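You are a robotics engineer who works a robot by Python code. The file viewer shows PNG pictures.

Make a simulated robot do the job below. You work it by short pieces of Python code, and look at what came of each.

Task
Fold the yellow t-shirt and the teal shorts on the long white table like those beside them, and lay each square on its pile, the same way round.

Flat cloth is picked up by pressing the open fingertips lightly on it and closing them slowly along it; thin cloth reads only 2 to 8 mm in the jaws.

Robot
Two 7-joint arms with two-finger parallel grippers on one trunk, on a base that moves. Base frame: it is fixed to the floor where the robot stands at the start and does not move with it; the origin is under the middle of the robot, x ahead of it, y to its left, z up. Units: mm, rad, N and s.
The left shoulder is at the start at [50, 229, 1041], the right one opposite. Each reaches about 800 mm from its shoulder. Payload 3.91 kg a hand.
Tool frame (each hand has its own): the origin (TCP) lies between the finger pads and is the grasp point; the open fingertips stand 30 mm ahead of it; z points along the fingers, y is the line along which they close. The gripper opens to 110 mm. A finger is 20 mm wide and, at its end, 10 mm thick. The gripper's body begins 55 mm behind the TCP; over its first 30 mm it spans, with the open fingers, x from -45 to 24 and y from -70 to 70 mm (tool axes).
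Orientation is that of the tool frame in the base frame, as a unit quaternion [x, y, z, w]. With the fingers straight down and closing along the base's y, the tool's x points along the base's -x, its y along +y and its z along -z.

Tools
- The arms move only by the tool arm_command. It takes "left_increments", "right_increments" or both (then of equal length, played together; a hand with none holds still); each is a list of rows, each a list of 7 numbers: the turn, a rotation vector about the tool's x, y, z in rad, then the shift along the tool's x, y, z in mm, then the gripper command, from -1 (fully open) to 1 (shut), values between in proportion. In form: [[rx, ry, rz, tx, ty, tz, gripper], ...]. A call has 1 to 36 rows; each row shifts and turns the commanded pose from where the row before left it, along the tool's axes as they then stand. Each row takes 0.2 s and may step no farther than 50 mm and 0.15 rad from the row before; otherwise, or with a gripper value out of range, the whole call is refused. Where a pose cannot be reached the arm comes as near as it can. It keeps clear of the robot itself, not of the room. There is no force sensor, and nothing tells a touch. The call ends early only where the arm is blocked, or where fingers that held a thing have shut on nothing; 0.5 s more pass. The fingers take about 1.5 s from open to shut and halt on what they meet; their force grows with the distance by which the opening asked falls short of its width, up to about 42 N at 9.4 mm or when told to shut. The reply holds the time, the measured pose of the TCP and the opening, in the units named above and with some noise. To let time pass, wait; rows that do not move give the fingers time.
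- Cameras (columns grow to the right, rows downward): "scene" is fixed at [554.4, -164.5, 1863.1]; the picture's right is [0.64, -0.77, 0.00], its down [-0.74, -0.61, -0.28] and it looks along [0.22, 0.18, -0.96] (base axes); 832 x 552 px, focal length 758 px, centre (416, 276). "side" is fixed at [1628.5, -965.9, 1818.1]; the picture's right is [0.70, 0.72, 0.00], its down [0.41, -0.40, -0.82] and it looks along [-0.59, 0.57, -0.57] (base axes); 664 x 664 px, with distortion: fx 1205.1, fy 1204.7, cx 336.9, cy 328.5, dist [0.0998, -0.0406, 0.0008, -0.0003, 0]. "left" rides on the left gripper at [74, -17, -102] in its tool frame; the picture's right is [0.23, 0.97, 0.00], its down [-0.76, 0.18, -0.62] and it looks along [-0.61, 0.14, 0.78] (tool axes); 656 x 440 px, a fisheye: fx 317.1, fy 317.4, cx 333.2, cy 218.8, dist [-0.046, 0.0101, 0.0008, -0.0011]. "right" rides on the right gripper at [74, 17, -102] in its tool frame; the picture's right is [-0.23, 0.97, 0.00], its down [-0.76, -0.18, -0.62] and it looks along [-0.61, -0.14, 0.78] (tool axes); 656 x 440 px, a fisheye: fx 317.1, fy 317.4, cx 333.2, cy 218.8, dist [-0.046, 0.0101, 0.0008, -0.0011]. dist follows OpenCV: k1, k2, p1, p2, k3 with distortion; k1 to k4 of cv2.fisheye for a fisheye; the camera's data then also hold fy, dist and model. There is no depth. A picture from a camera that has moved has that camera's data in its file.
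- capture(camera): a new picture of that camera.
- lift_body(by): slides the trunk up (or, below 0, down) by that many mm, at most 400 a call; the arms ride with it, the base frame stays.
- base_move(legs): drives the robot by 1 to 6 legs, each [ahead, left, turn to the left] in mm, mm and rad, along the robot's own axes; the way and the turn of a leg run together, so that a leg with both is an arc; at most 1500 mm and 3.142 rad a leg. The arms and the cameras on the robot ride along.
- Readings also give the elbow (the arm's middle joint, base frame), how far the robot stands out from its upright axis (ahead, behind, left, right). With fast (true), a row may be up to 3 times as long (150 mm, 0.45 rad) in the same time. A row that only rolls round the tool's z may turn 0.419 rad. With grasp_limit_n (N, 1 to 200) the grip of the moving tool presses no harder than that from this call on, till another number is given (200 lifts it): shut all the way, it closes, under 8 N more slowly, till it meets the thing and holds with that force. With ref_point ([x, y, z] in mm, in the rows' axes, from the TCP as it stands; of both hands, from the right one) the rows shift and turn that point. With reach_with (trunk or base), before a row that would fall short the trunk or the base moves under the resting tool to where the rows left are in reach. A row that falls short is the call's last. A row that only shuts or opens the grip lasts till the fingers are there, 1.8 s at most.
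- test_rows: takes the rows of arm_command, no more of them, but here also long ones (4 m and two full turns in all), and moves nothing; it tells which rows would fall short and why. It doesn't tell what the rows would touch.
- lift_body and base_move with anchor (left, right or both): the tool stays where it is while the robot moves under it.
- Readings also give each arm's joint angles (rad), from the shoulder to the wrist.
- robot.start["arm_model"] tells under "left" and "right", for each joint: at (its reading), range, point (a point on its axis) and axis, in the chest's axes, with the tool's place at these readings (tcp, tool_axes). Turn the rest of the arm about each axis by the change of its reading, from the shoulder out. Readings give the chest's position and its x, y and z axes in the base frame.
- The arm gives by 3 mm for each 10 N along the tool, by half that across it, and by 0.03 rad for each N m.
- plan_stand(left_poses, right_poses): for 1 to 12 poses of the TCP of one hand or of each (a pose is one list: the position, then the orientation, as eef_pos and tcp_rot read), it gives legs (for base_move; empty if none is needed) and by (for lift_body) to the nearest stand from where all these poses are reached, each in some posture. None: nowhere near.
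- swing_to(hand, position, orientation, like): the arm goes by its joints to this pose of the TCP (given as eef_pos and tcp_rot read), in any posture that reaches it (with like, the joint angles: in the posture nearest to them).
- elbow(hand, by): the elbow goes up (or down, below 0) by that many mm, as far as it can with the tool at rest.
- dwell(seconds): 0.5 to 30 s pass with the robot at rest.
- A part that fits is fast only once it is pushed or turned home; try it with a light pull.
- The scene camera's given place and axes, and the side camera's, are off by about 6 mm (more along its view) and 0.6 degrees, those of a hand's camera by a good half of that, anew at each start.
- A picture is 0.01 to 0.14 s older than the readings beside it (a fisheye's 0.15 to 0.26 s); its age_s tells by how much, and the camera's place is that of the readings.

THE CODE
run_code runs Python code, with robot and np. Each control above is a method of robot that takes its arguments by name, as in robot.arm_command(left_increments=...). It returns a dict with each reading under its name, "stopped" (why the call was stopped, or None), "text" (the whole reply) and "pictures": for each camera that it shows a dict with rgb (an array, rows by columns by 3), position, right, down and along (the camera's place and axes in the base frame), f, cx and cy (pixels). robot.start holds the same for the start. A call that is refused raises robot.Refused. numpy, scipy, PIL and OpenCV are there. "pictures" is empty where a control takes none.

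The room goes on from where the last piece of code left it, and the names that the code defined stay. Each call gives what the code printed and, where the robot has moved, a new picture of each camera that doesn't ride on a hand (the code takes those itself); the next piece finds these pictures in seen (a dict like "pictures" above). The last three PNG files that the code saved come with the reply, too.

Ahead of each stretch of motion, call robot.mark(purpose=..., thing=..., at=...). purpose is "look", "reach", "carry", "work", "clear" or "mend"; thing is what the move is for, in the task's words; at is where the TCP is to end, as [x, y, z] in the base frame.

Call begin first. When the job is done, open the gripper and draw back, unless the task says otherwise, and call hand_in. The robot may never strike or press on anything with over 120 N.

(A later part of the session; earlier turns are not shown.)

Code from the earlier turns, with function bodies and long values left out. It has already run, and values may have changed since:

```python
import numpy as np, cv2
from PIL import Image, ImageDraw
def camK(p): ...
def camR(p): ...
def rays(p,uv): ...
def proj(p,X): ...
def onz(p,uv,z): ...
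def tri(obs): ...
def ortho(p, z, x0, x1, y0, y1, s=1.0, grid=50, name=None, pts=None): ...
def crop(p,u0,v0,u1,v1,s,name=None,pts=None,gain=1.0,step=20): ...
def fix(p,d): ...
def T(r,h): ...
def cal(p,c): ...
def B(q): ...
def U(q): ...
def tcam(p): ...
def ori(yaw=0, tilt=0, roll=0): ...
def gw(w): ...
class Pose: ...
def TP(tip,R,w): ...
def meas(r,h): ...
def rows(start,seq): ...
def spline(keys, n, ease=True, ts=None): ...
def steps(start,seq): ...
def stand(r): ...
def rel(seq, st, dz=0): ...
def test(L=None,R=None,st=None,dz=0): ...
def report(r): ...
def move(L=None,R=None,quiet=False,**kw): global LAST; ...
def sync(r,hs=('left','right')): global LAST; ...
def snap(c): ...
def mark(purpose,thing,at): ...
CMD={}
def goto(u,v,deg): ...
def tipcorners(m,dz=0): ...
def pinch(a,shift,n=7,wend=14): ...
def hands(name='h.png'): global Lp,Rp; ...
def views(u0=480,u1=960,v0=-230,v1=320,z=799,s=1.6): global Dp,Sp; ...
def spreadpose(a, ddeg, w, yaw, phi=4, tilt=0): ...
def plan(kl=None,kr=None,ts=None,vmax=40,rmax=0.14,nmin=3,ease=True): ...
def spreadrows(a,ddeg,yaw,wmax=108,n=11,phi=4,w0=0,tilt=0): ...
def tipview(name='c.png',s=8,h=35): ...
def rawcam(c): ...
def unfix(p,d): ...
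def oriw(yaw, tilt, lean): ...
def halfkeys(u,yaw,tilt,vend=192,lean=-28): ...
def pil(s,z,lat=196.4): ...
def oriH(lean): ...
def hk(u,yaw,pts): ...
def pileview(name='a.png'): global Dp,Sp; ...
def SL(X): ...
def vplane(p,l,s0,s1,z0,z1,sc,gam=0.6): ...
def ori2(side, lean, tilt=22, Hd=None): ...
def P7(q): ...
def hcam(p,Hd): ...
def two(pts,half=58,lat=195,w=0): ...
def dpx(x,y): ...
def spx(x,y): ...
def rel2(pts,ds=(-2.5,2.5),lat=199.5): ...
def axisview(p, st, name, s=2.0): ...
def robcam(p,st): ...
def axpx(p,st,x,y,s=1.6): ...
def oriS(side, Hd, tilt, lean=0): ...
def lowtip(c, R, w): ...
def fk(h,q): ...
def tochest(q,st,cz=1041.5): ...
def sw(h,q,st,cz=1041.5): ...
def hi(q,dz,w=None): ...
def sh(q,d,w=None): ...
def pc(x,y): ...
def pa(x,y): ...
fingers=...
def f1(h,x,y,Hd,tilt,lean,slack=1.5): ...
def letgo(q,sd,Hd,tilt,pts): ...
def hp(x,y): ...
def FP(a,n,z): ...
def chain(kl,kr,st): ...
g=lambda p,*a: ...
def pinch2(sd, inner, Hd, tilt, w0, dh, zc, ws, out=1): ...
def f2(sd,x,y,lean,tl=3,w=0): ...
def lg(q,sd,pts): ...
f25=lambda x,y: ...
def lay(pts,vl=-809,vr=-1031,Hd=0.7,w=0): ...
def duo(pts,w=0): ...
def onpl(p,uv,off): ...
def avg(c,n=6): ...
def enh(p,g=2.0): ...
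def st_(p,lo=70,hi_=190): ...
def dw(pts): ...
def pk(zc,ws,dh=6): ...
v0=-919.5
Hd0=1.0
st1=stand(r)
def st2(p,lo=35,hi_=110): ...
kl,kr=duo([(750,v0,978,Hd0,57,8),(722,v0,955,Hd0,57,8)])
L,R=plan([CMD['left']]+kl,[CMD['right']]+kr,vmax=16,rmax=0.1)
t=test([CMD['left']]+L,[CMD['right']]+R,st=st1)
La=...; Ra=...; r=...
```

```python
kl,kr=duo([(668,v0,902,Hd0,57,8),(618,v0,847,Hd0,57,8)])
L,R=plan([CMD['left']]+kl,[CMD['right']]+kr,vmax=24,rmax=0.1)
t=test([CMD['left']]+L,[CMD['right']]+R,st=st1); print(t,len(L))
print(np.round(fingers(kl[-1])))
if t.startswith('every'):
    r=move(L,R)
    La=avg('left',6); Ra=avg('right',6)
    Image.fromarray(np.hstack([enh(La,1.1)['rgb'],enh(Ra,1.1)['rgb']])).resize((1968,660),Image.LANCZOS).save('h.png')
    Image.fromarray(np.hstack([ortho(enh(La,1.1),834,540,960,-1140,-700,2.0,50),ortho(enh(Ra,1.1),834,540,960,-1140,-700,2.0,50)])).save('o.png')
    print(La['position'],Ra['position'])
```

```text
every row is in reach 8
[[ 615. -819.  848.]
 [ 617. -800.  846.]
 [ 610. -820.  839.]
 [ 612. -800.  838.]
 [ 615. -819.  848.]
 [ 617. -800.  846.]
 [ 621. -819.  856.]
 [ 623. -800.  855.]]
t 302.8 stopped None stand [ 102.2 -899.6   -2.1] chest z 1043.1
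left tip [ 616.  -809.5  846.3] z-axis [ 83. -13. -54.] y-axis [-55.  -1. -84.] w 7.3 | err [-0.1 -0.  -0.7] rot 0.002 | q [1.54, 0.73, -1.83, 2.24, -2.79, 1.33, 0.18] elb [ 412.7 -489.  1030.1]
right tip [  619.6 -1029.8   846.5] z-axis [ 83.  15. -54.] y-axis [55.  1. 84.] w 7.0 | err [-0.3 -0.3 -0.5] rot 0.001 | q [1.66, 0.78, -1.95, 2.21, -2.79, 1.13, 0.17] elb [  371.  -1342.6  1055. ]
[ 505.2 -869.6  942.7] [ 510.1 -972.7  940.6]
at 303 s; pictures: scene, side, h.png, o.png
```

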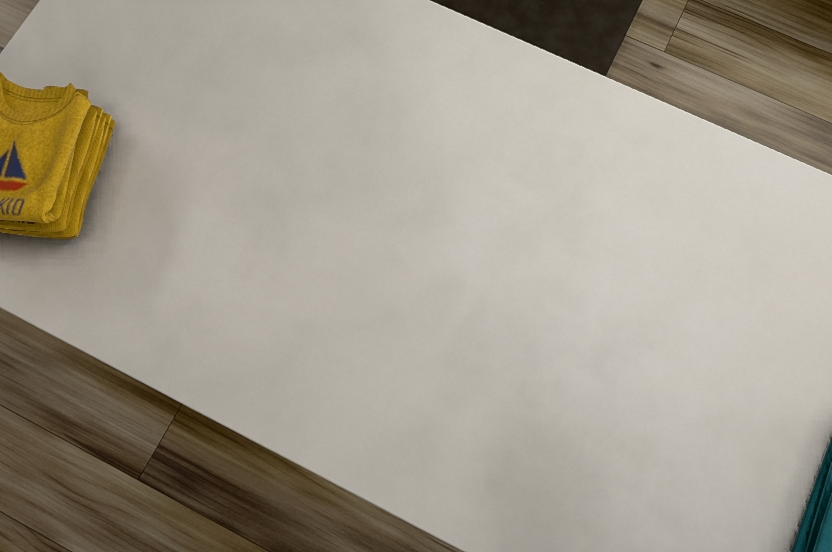

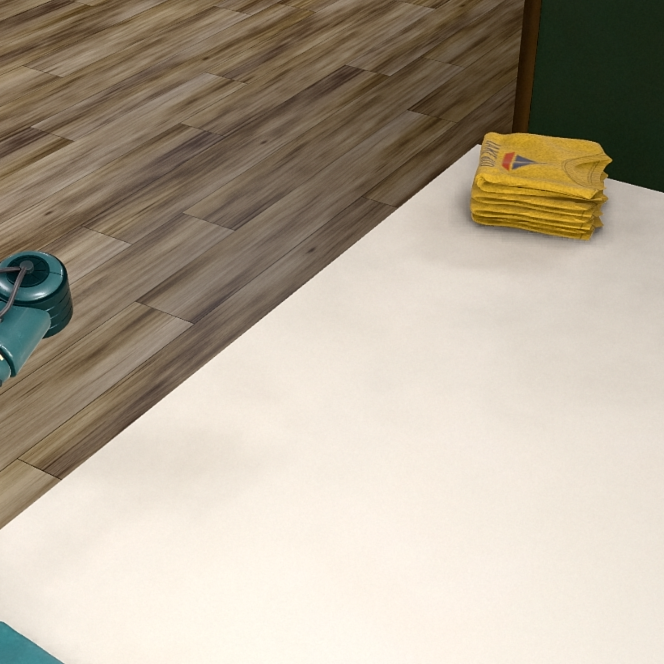

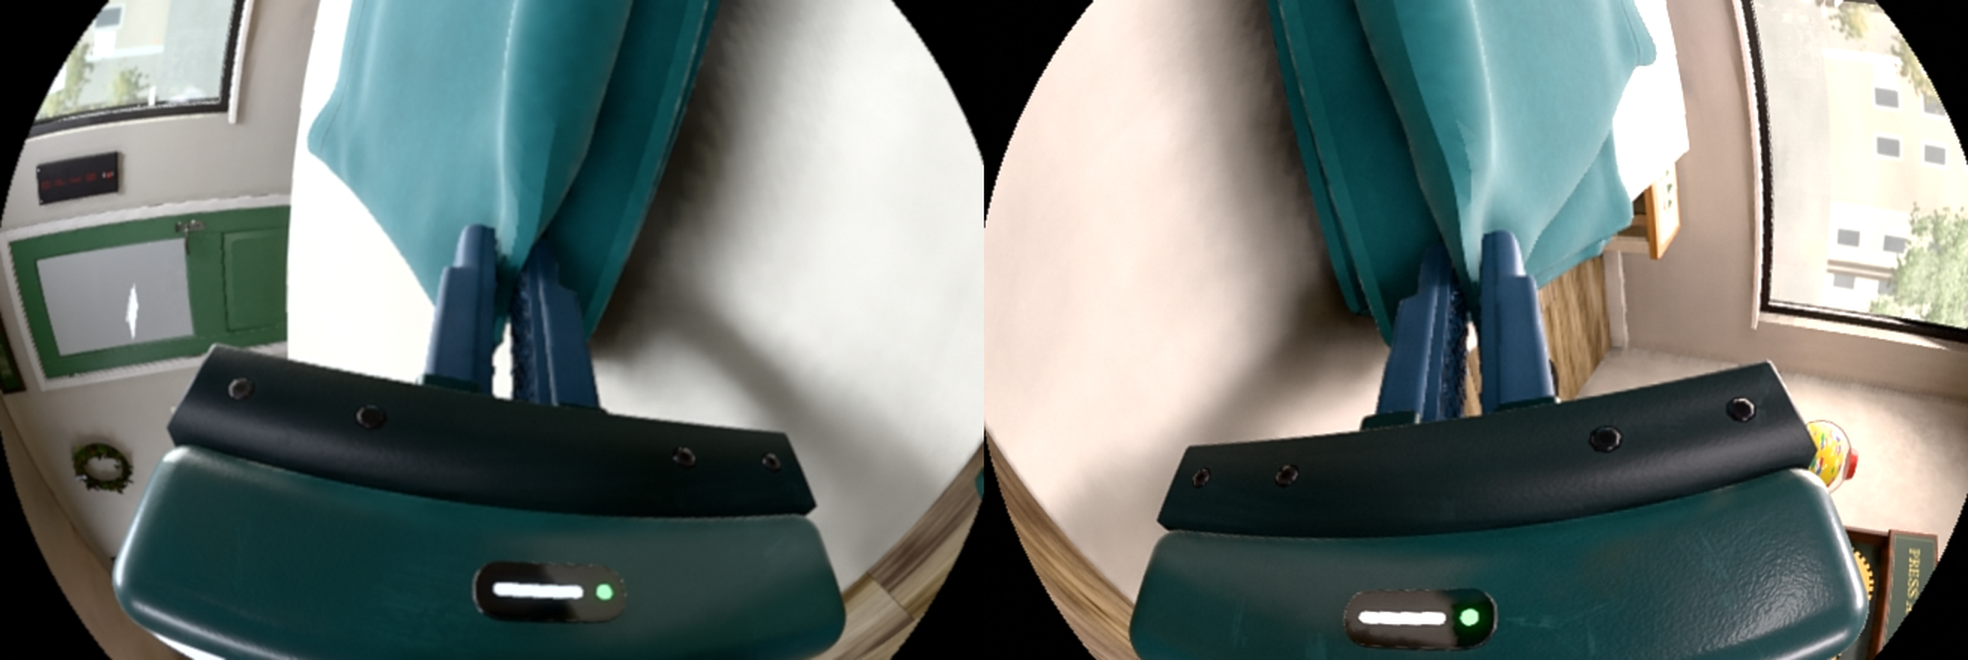

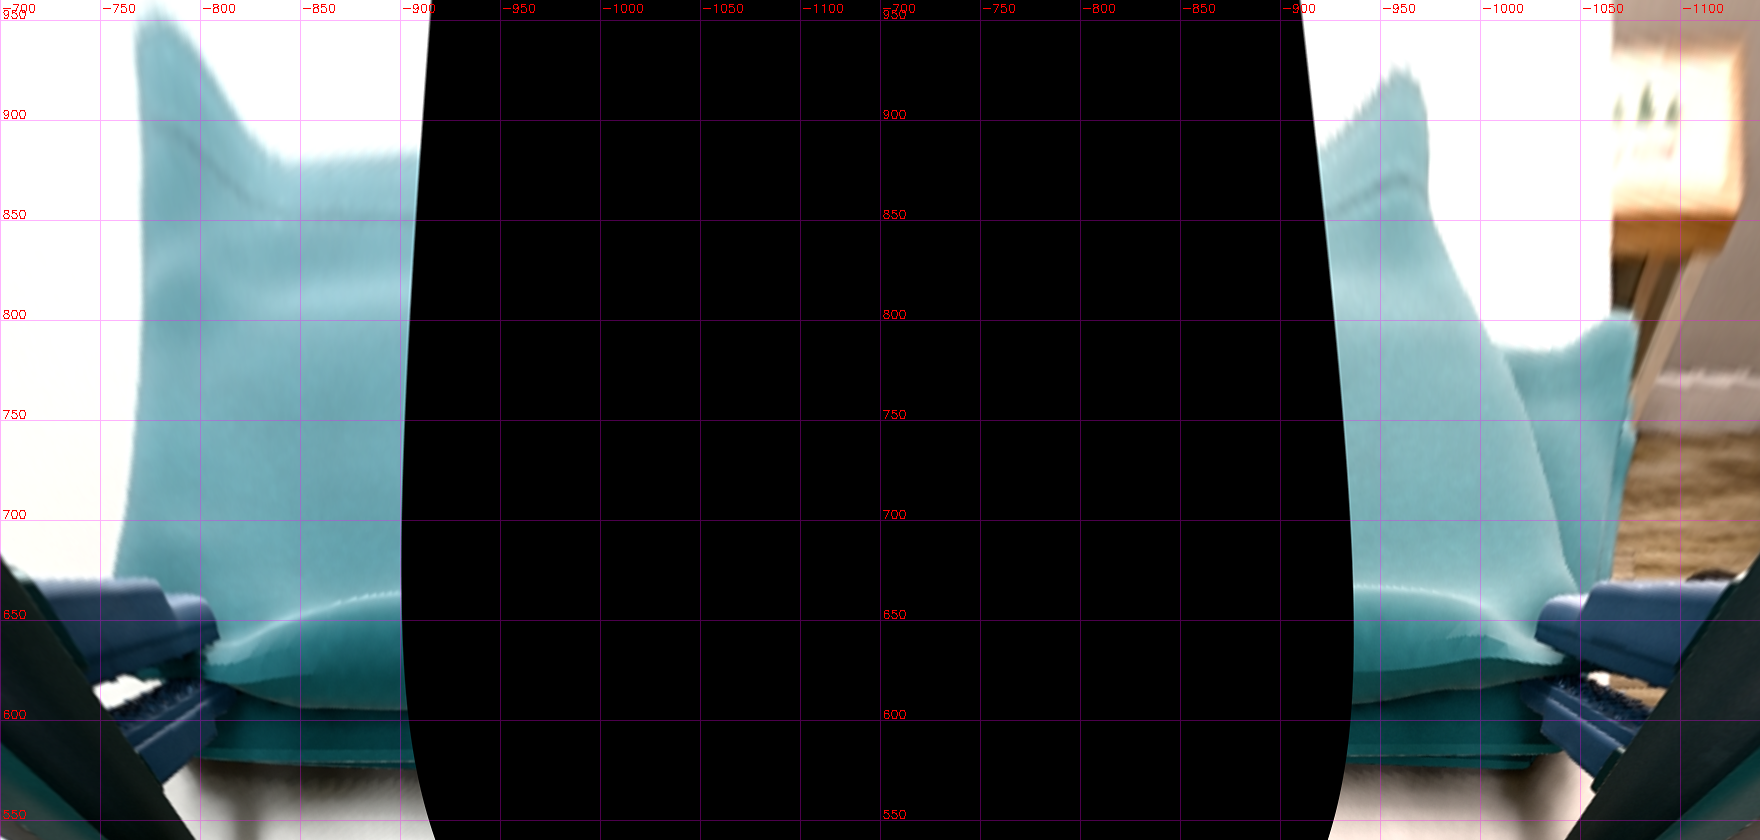

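```python
Image.fromarray(np.hstack([crop(enh(Ra,1.1),350,80,460,200,8,step=10),crop(enh(Ra,1.1),380,0,490,120,8,step=10)])).save('h.png')
print(robot.start['arm_model']['left'][4] if isinstance(robot.start['arm_model']['left'],list) else robot.start['arm_model']['left'].keys())
```

```text
dict_keys(['at', 'range', 'point', 'axis', 'slides', 'tcp', 'tool_axes'])
at 303 s; pictures: h.png
```

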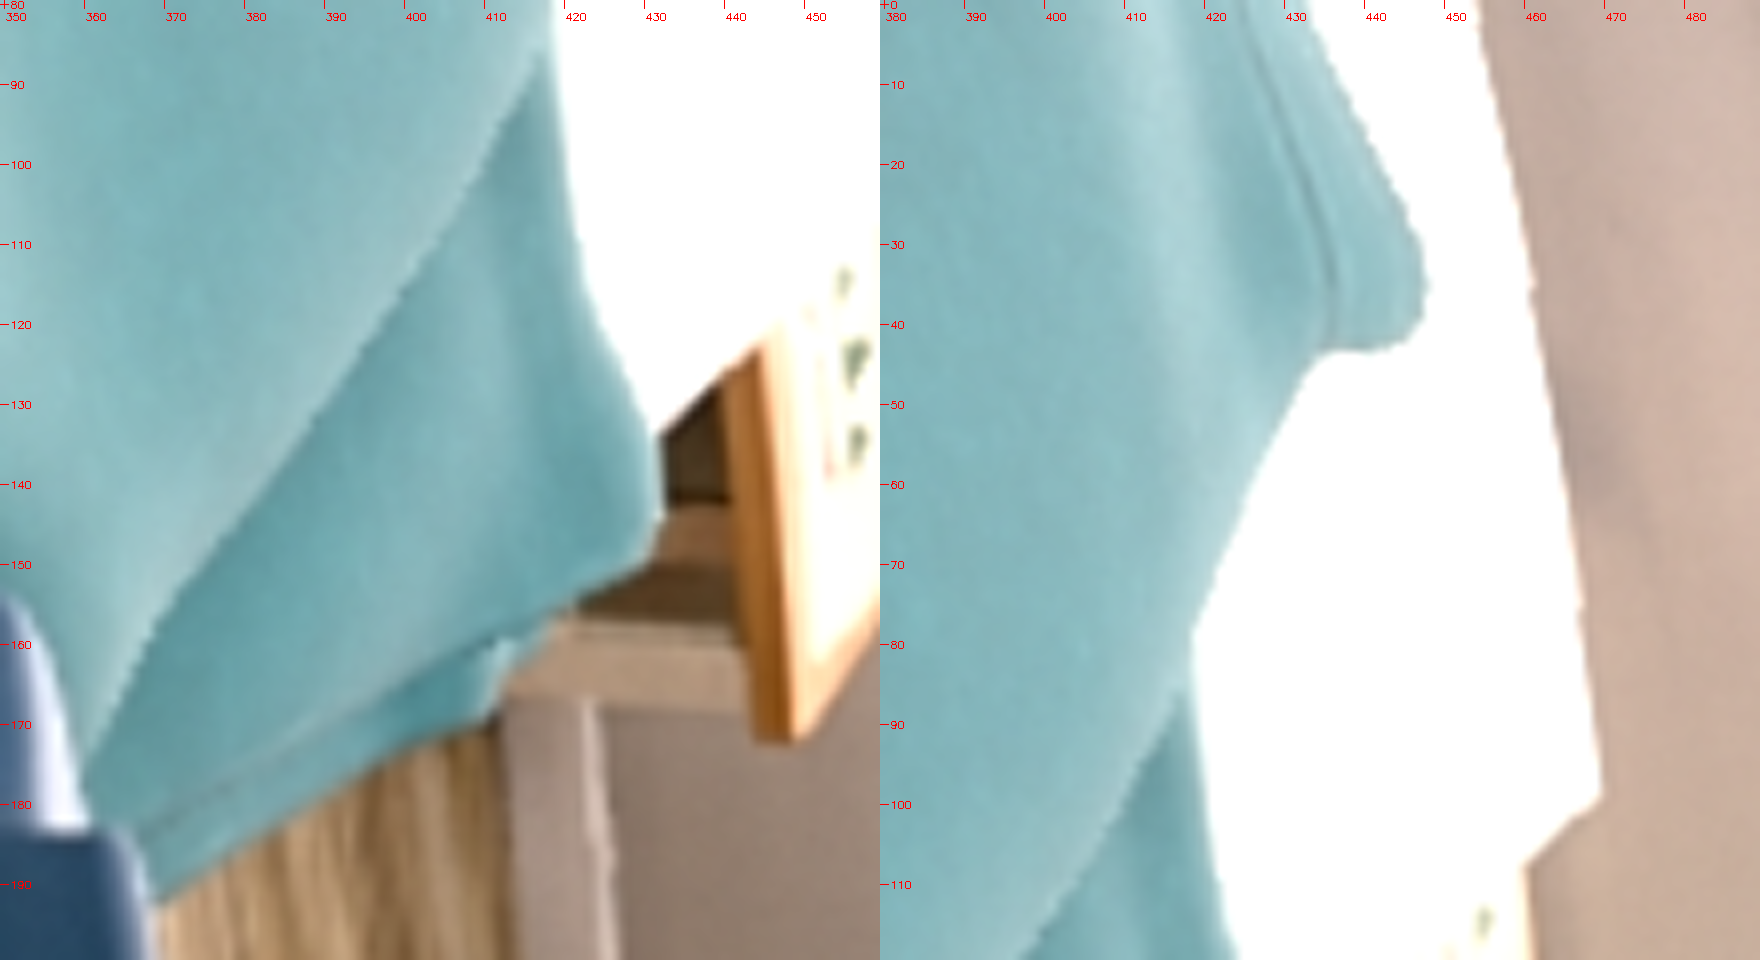

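```python
for nm,uv,z in [('lower bump',(410,169),836),('lower edge goes behind',(420,156.5),833),('upper corner',(430.5,149.5),833),('upper corner',(430.5,149.5),838),('band seam',(435,43.5),844),('band corner',(447,39),847.5)]:
    print(nm,np.round(onz(Ra,uv,z)[0]))
print(robot.start['arm_model']['left']['range'])
```

```text
lower bump [  736. -1075.   836.]
lower edge goes behind [  768. -1076.   833.]
upper corner [  799. -1080.   833.]
upper corner [  785. -1075.   838.]
band seam [ 827. -974.  844.]
band corner [ 865. -969.  848.]
[[-1.15192, 2.96706], [-0.40143, 2.56563], [-2.56563, 2.56563], [0.03491, 2.51327], [-2.86234, 2.86234], [-2.00713, 2.00713], [-3.00197, 3.00197]]
at 303 s; pictures: none, as the robot has not moved
```

```python
L,R=dw([(613,v0,846,Hd0,56,8,0),(608,v0,844,Hd0,55,8,0),(610,v0,847,Hd0,55,8,34),(612,v0,850.5,Hd0,55,8,34),(612,v0,852,Hd0,54.5,8,34)])
kl,kr=dw([(612,v0,852,Hd0,54.5,8,34),(596,v0,856,Hd0,52,8,34),(574,v0,866,Hd0,47,8,36),(562,v0,892,Hd0,40,9,40),(575,v0,940,Hd0,30,11,50)])
L2,R2=plan(kl,kr,vmax=26,rmax=0.1)
L+=L2;R+=R2
for q in L: print(q, np.round(min(f[2] for f in fingers(q))))
t=test([CMD['left']]+L,[CMD['right']]+R,st=st1); print(t,len(L))
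if t.startswith('every'):
    mark('clear','teal shorts',(575,v0,940))
    r=move(L,R)
    L0a=avg('left',6); R0a=avg('right',6)
    Image.fromarray(np.hstack([enh(L0a,1.1)['rgb'],enh(R0a,1.1)['rgb']])).resize((1968,660),Image.LANCZOS).save('h.png')
    Image.fromarray(np.hstack([ortho(enh(L0a,1.1),834,540,960,-1140,-700,2.0,50),ortho(enh(R0a,1.1),834,540,960,-1140,-700,2.0,50)])).save('o.png')
    print(L0a['position'],R0a['position'])
```

```text
tip [ 611.1 -809.5  846. ] z-axis [ 82. -12. -55.] y-axis [-56.  -1. -83.] w 0.0 837.0
tip [ 606.1 -809.5  844. ] z-axis [ 81. -12. -57.] y-axis [-57.  -1. -82.] w 0.0 835.0
tip [ 608.1 -809.5  847. ] z-axis [ 81. -12. -57.] y-axis [-57.  -1. -82.] w 34.0 824.0
tip [ 610.1 -809.5  850.5] z-axis [ 81. -12. -57.] y-axis [-57.  -1. -82.] w 34.0 828.0
tip [ 610.1 -809.5  852. ] z-axis [ 81. -13. -58.] y-axis [-58.  -1. -81.] w 34.0 829.0
tip [ 596.4 -809.5  855.3] z-axis [ 79. -13. -60.] y-axis [-61.  -1. -79.] w 34.0 833.0
tip [ 575.6 -809.5  863.3] z-axis [ 74. -13. -66.] y-axis [-67.  -1. -74.] w 35.6 842.0
tip [ 562.1 -809.5  881.8] z-axis [ 67. -14. -73.] y-axis [-74.  -1. -68.] w 38.6 861.0
tip [ 560.7 -809.5  905. ] z-axis [ 60. -16. -79.] y-axis [-80.  -1. -60.] w 42.9 885.0
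tip [ 565.8 -809.5  925.7] z-axis [ 54. -17. -83.] y-axis [-84.  -2. -54.] w 47.2 906.0
tip [ 573.1 -809.5  940. ] z-axis [ 49. -18. -85.] y-axis [-87.  -2. -50.] w 50.0 921.0
every row is in reach 11
t 305.8 stopped None stand [ 102.2 -899.6   -2.1] chest z 1042.4
left tip [ 572.7 -809.3  939.4] z-axis [ 49. -19. -85.] y-axis [-87.  -2. -50.] w 50.4 | err [-0.4  0.2 -0.6] rot 0.006 | q [1.82, 0.78, -1.55, 2.14, -1.8, 1.36, -0.17] elb [ 395.9 -477.  1100.9]
right tip [  576.5 -1029.1   940. ] z-axis [ 49.  20. -85.] y-axis [86.  2. 50.] w 49.9 | err [-0.5  0.4 -0. ] rot 0.007 | q [1.99, 0.81, -1.76, 2.1, -1.7, 1.17, -0.33] elb [  346.8 -1348.8  1131.9]
[ 516.9 -859.9 1078.9] [ 518.9 -978.8 1075.6]
at 306 s; pictures: scene, side, h.png, o.png
```

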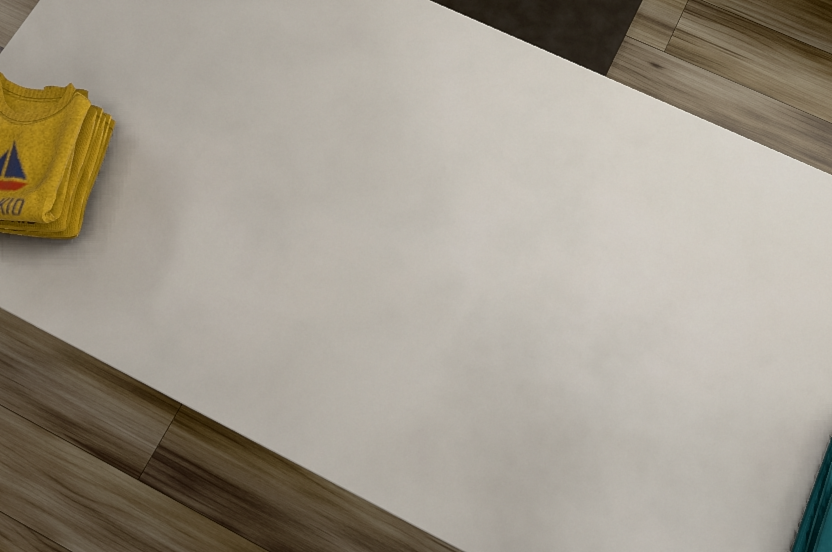

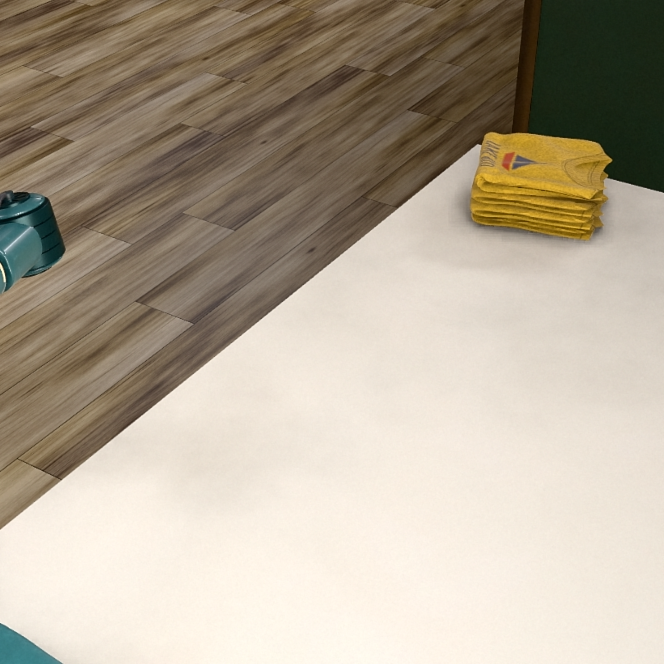

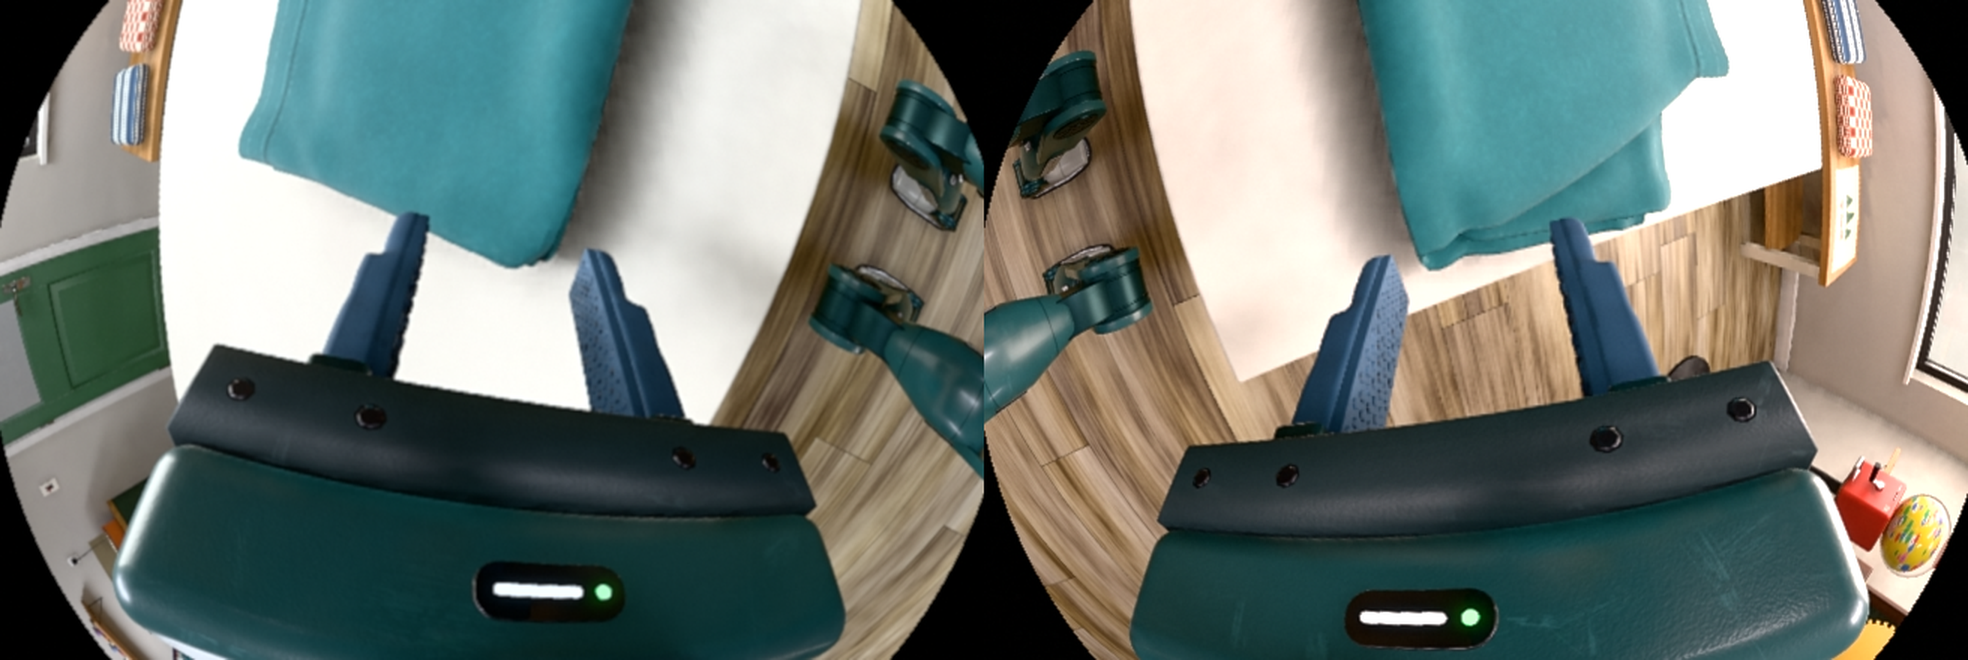

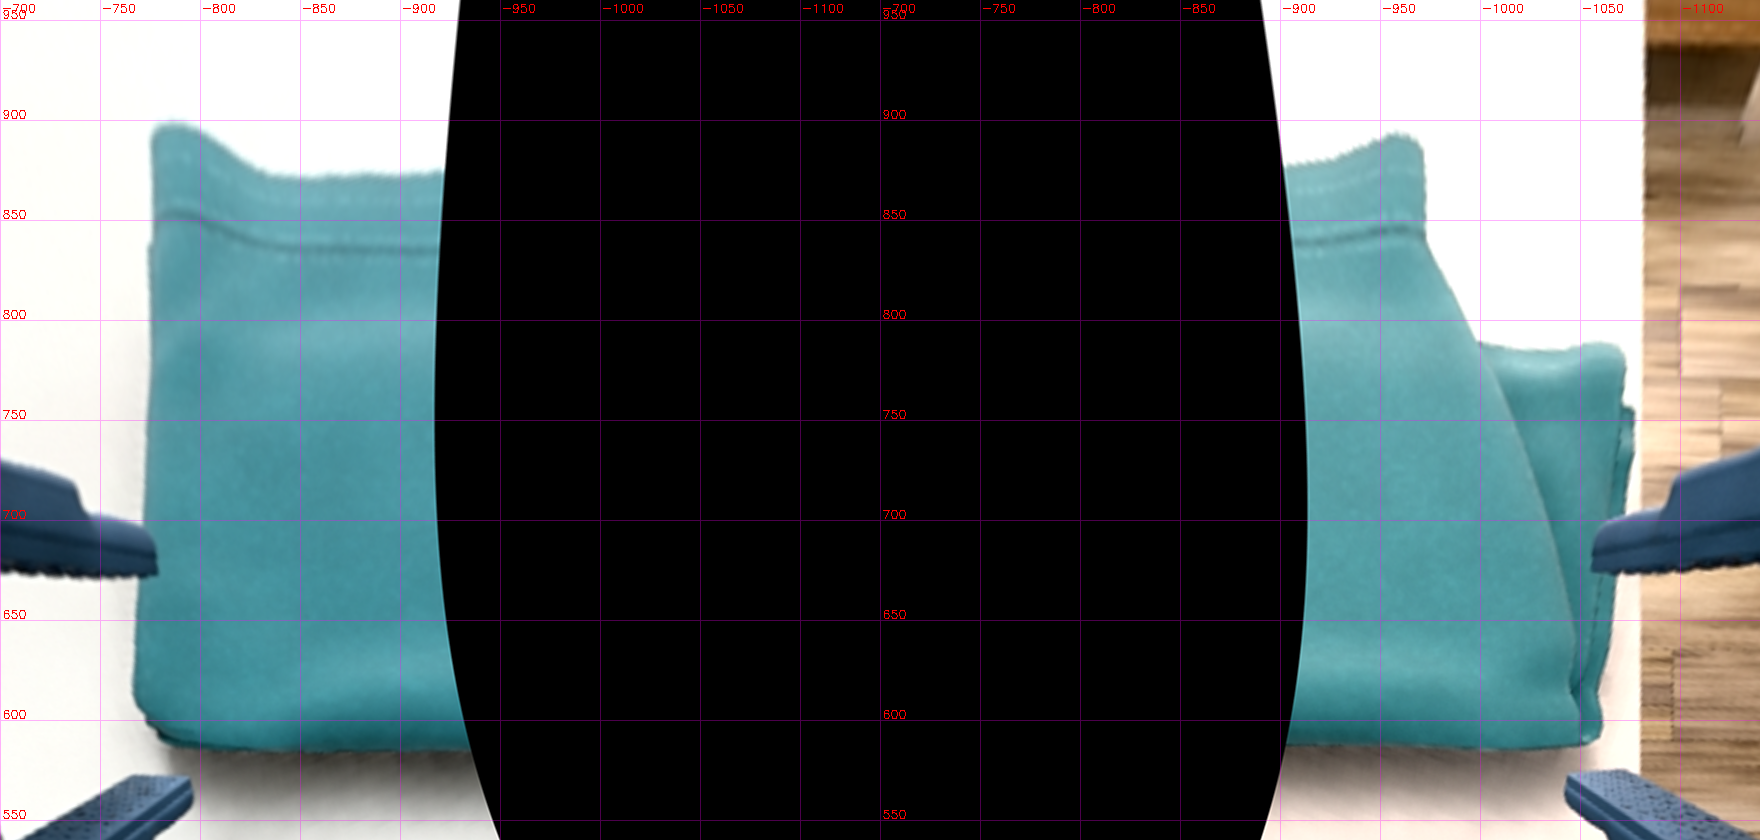

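```python
kl,kr=dw([(565,v0,1000,Hd0,26,14,80),(535,v0,1060,Hd0,26,17,110)])
L,R=plan([CMD['left']]+kl,[CMD['right']]+kr,vmax=36,rmax=0.1)
t=test([CMD['left']]+L,[CMD['right']]+R,st=st1); print(t,len(L))
if t.startswith('every'):
    mark('clear','teal shorts',(535,v0,1060))
    r=move(L,R)
    L1a=avg('left',6); R1a=avg('right',6)
    Image.fromarray(np.hstack([enh(L1a,1.1)['rgb'],enh(R1a,1.1)['rgb']])).resize((1968,660),Image.LANCZOS).save('h.png')
    Image.fromarray(np.hstack([ortho(enh(L1a,1.1),834,540,960,-1140,-700,2.0,50),ortho(enh(R1a,1.1),834,540,960,-1140,-700,2.0,50)])).save('o.png')
    pileview('a.png')
    print(L1a['position'],R1a['position'])
```

```text
every row is in reach 5
t 307.4 stopped None stand [ 102.2 -899.6   -2.1] chest z 1043.2
left tip [ 533.2 -809.4 1058.4] z-axis [ 42. -29. -86.] y-axis [-90.  -1. -44.] w 110.0 | err [ 0.1  0.1 -1.6] rot 0.002 | q [2.01, 0.8, -1.35, 2.04, -1.41, 1.5, -0.27] elb [ 374.5 -470.7 1146. ]
right tip [  536.7 -1030.2  1059.7] z-axis [ 41.  30. -86.] y-axis [90.  1. 43.] w 110.0 | err [-0.2 -0.7 -0.3] rot 0.005 | q [2.18, 0.85, -1.58, 1.99, -1.28, 1.34, -0.49] elb [  317.6 -1355.5  1170.1]
[ 484.3 -844.6 1205.6] [ 488.6 -994.8 1203.1]
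at 307 s; pictures: scene, side, h.png, o.png, a.png
```

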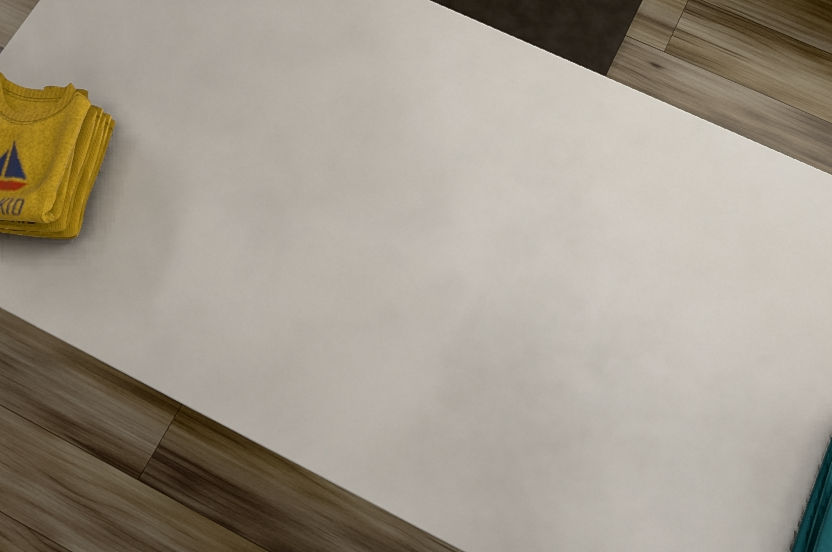

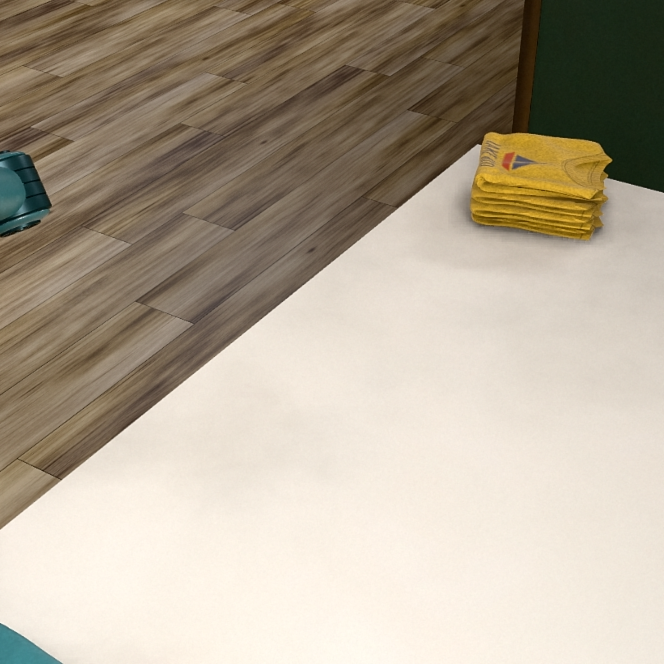

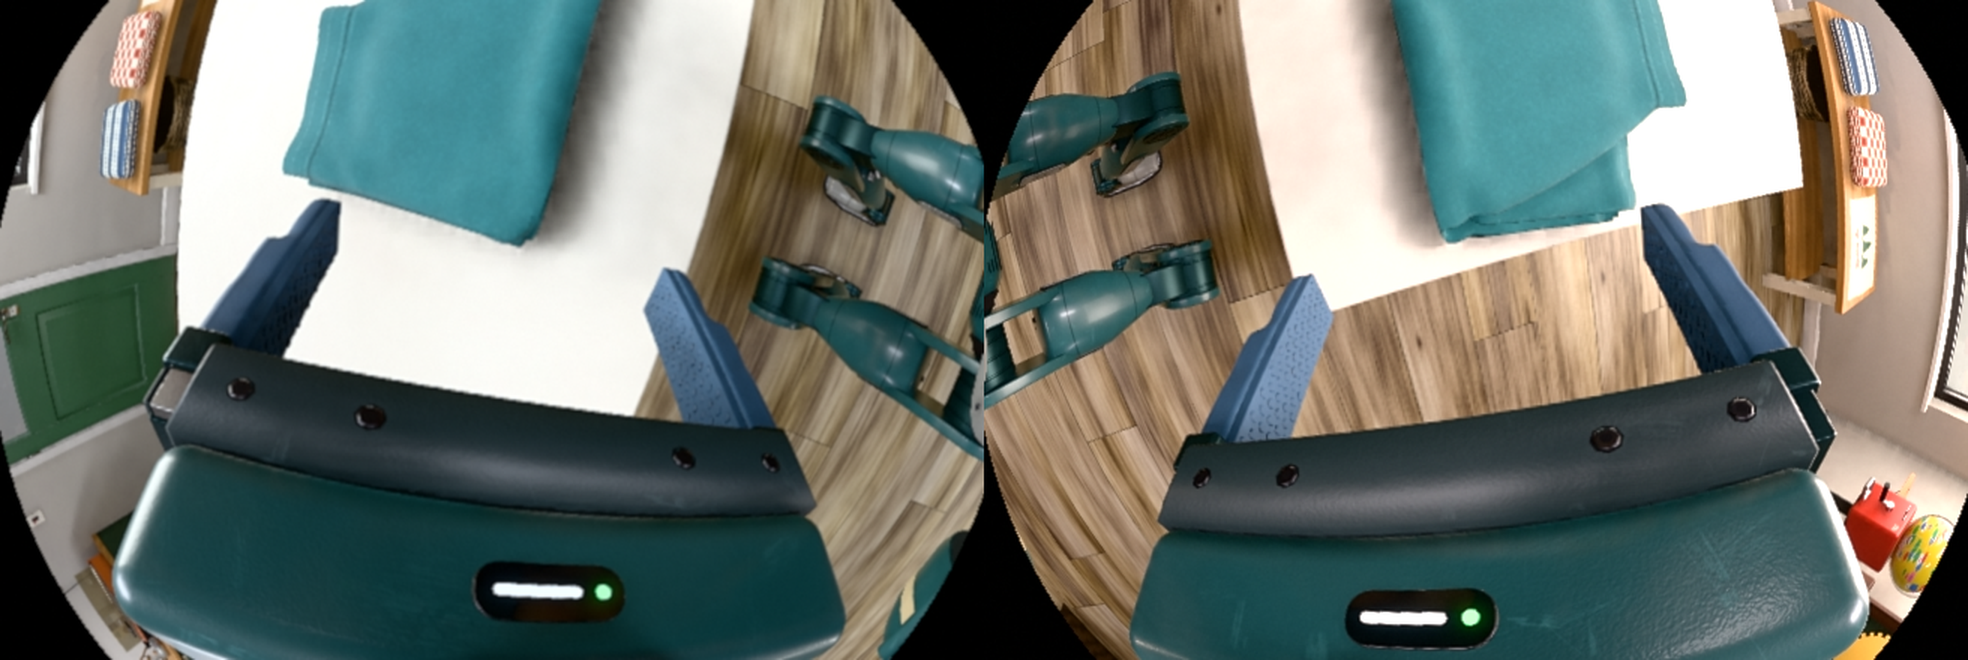

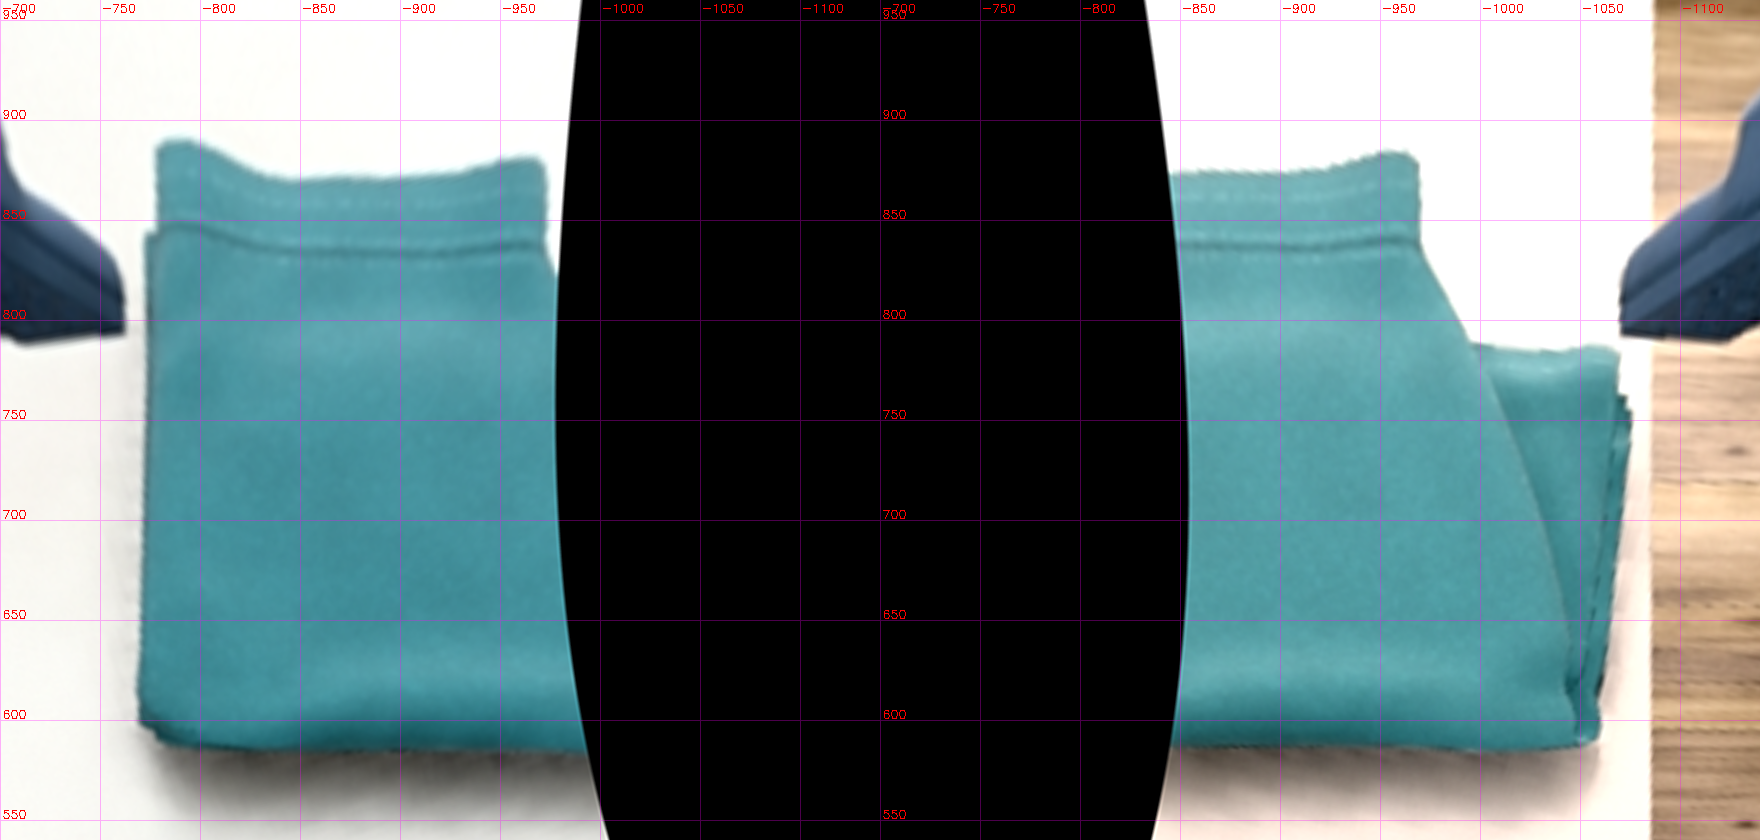

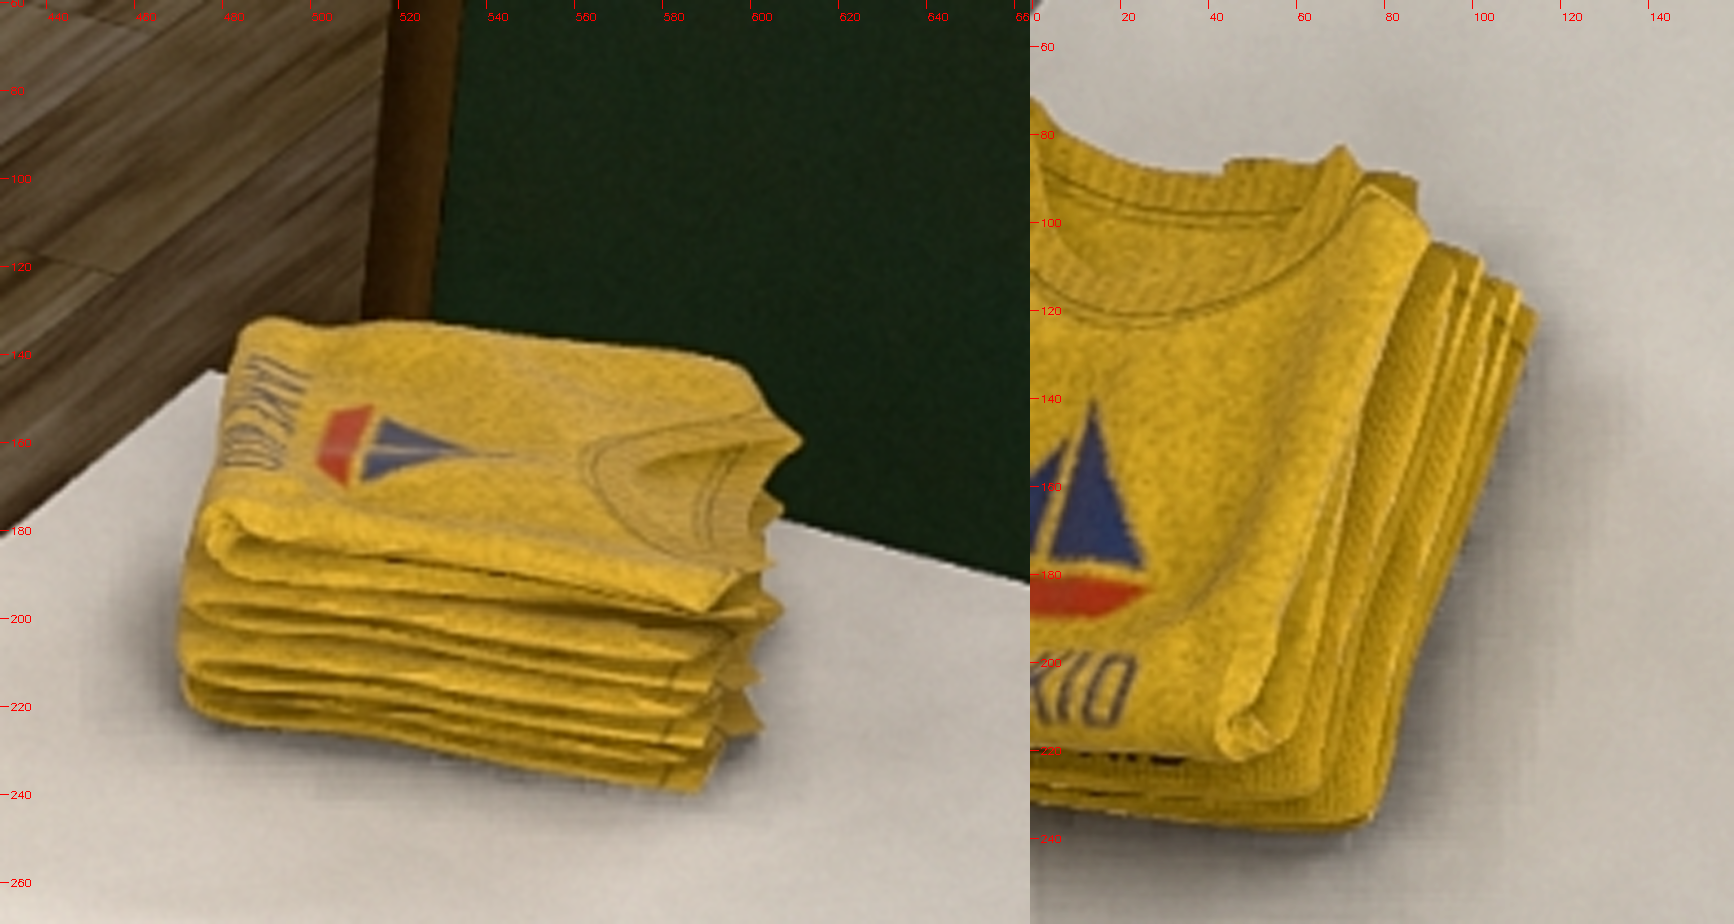

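Request:
hand_in()

```text
Handed in.
```

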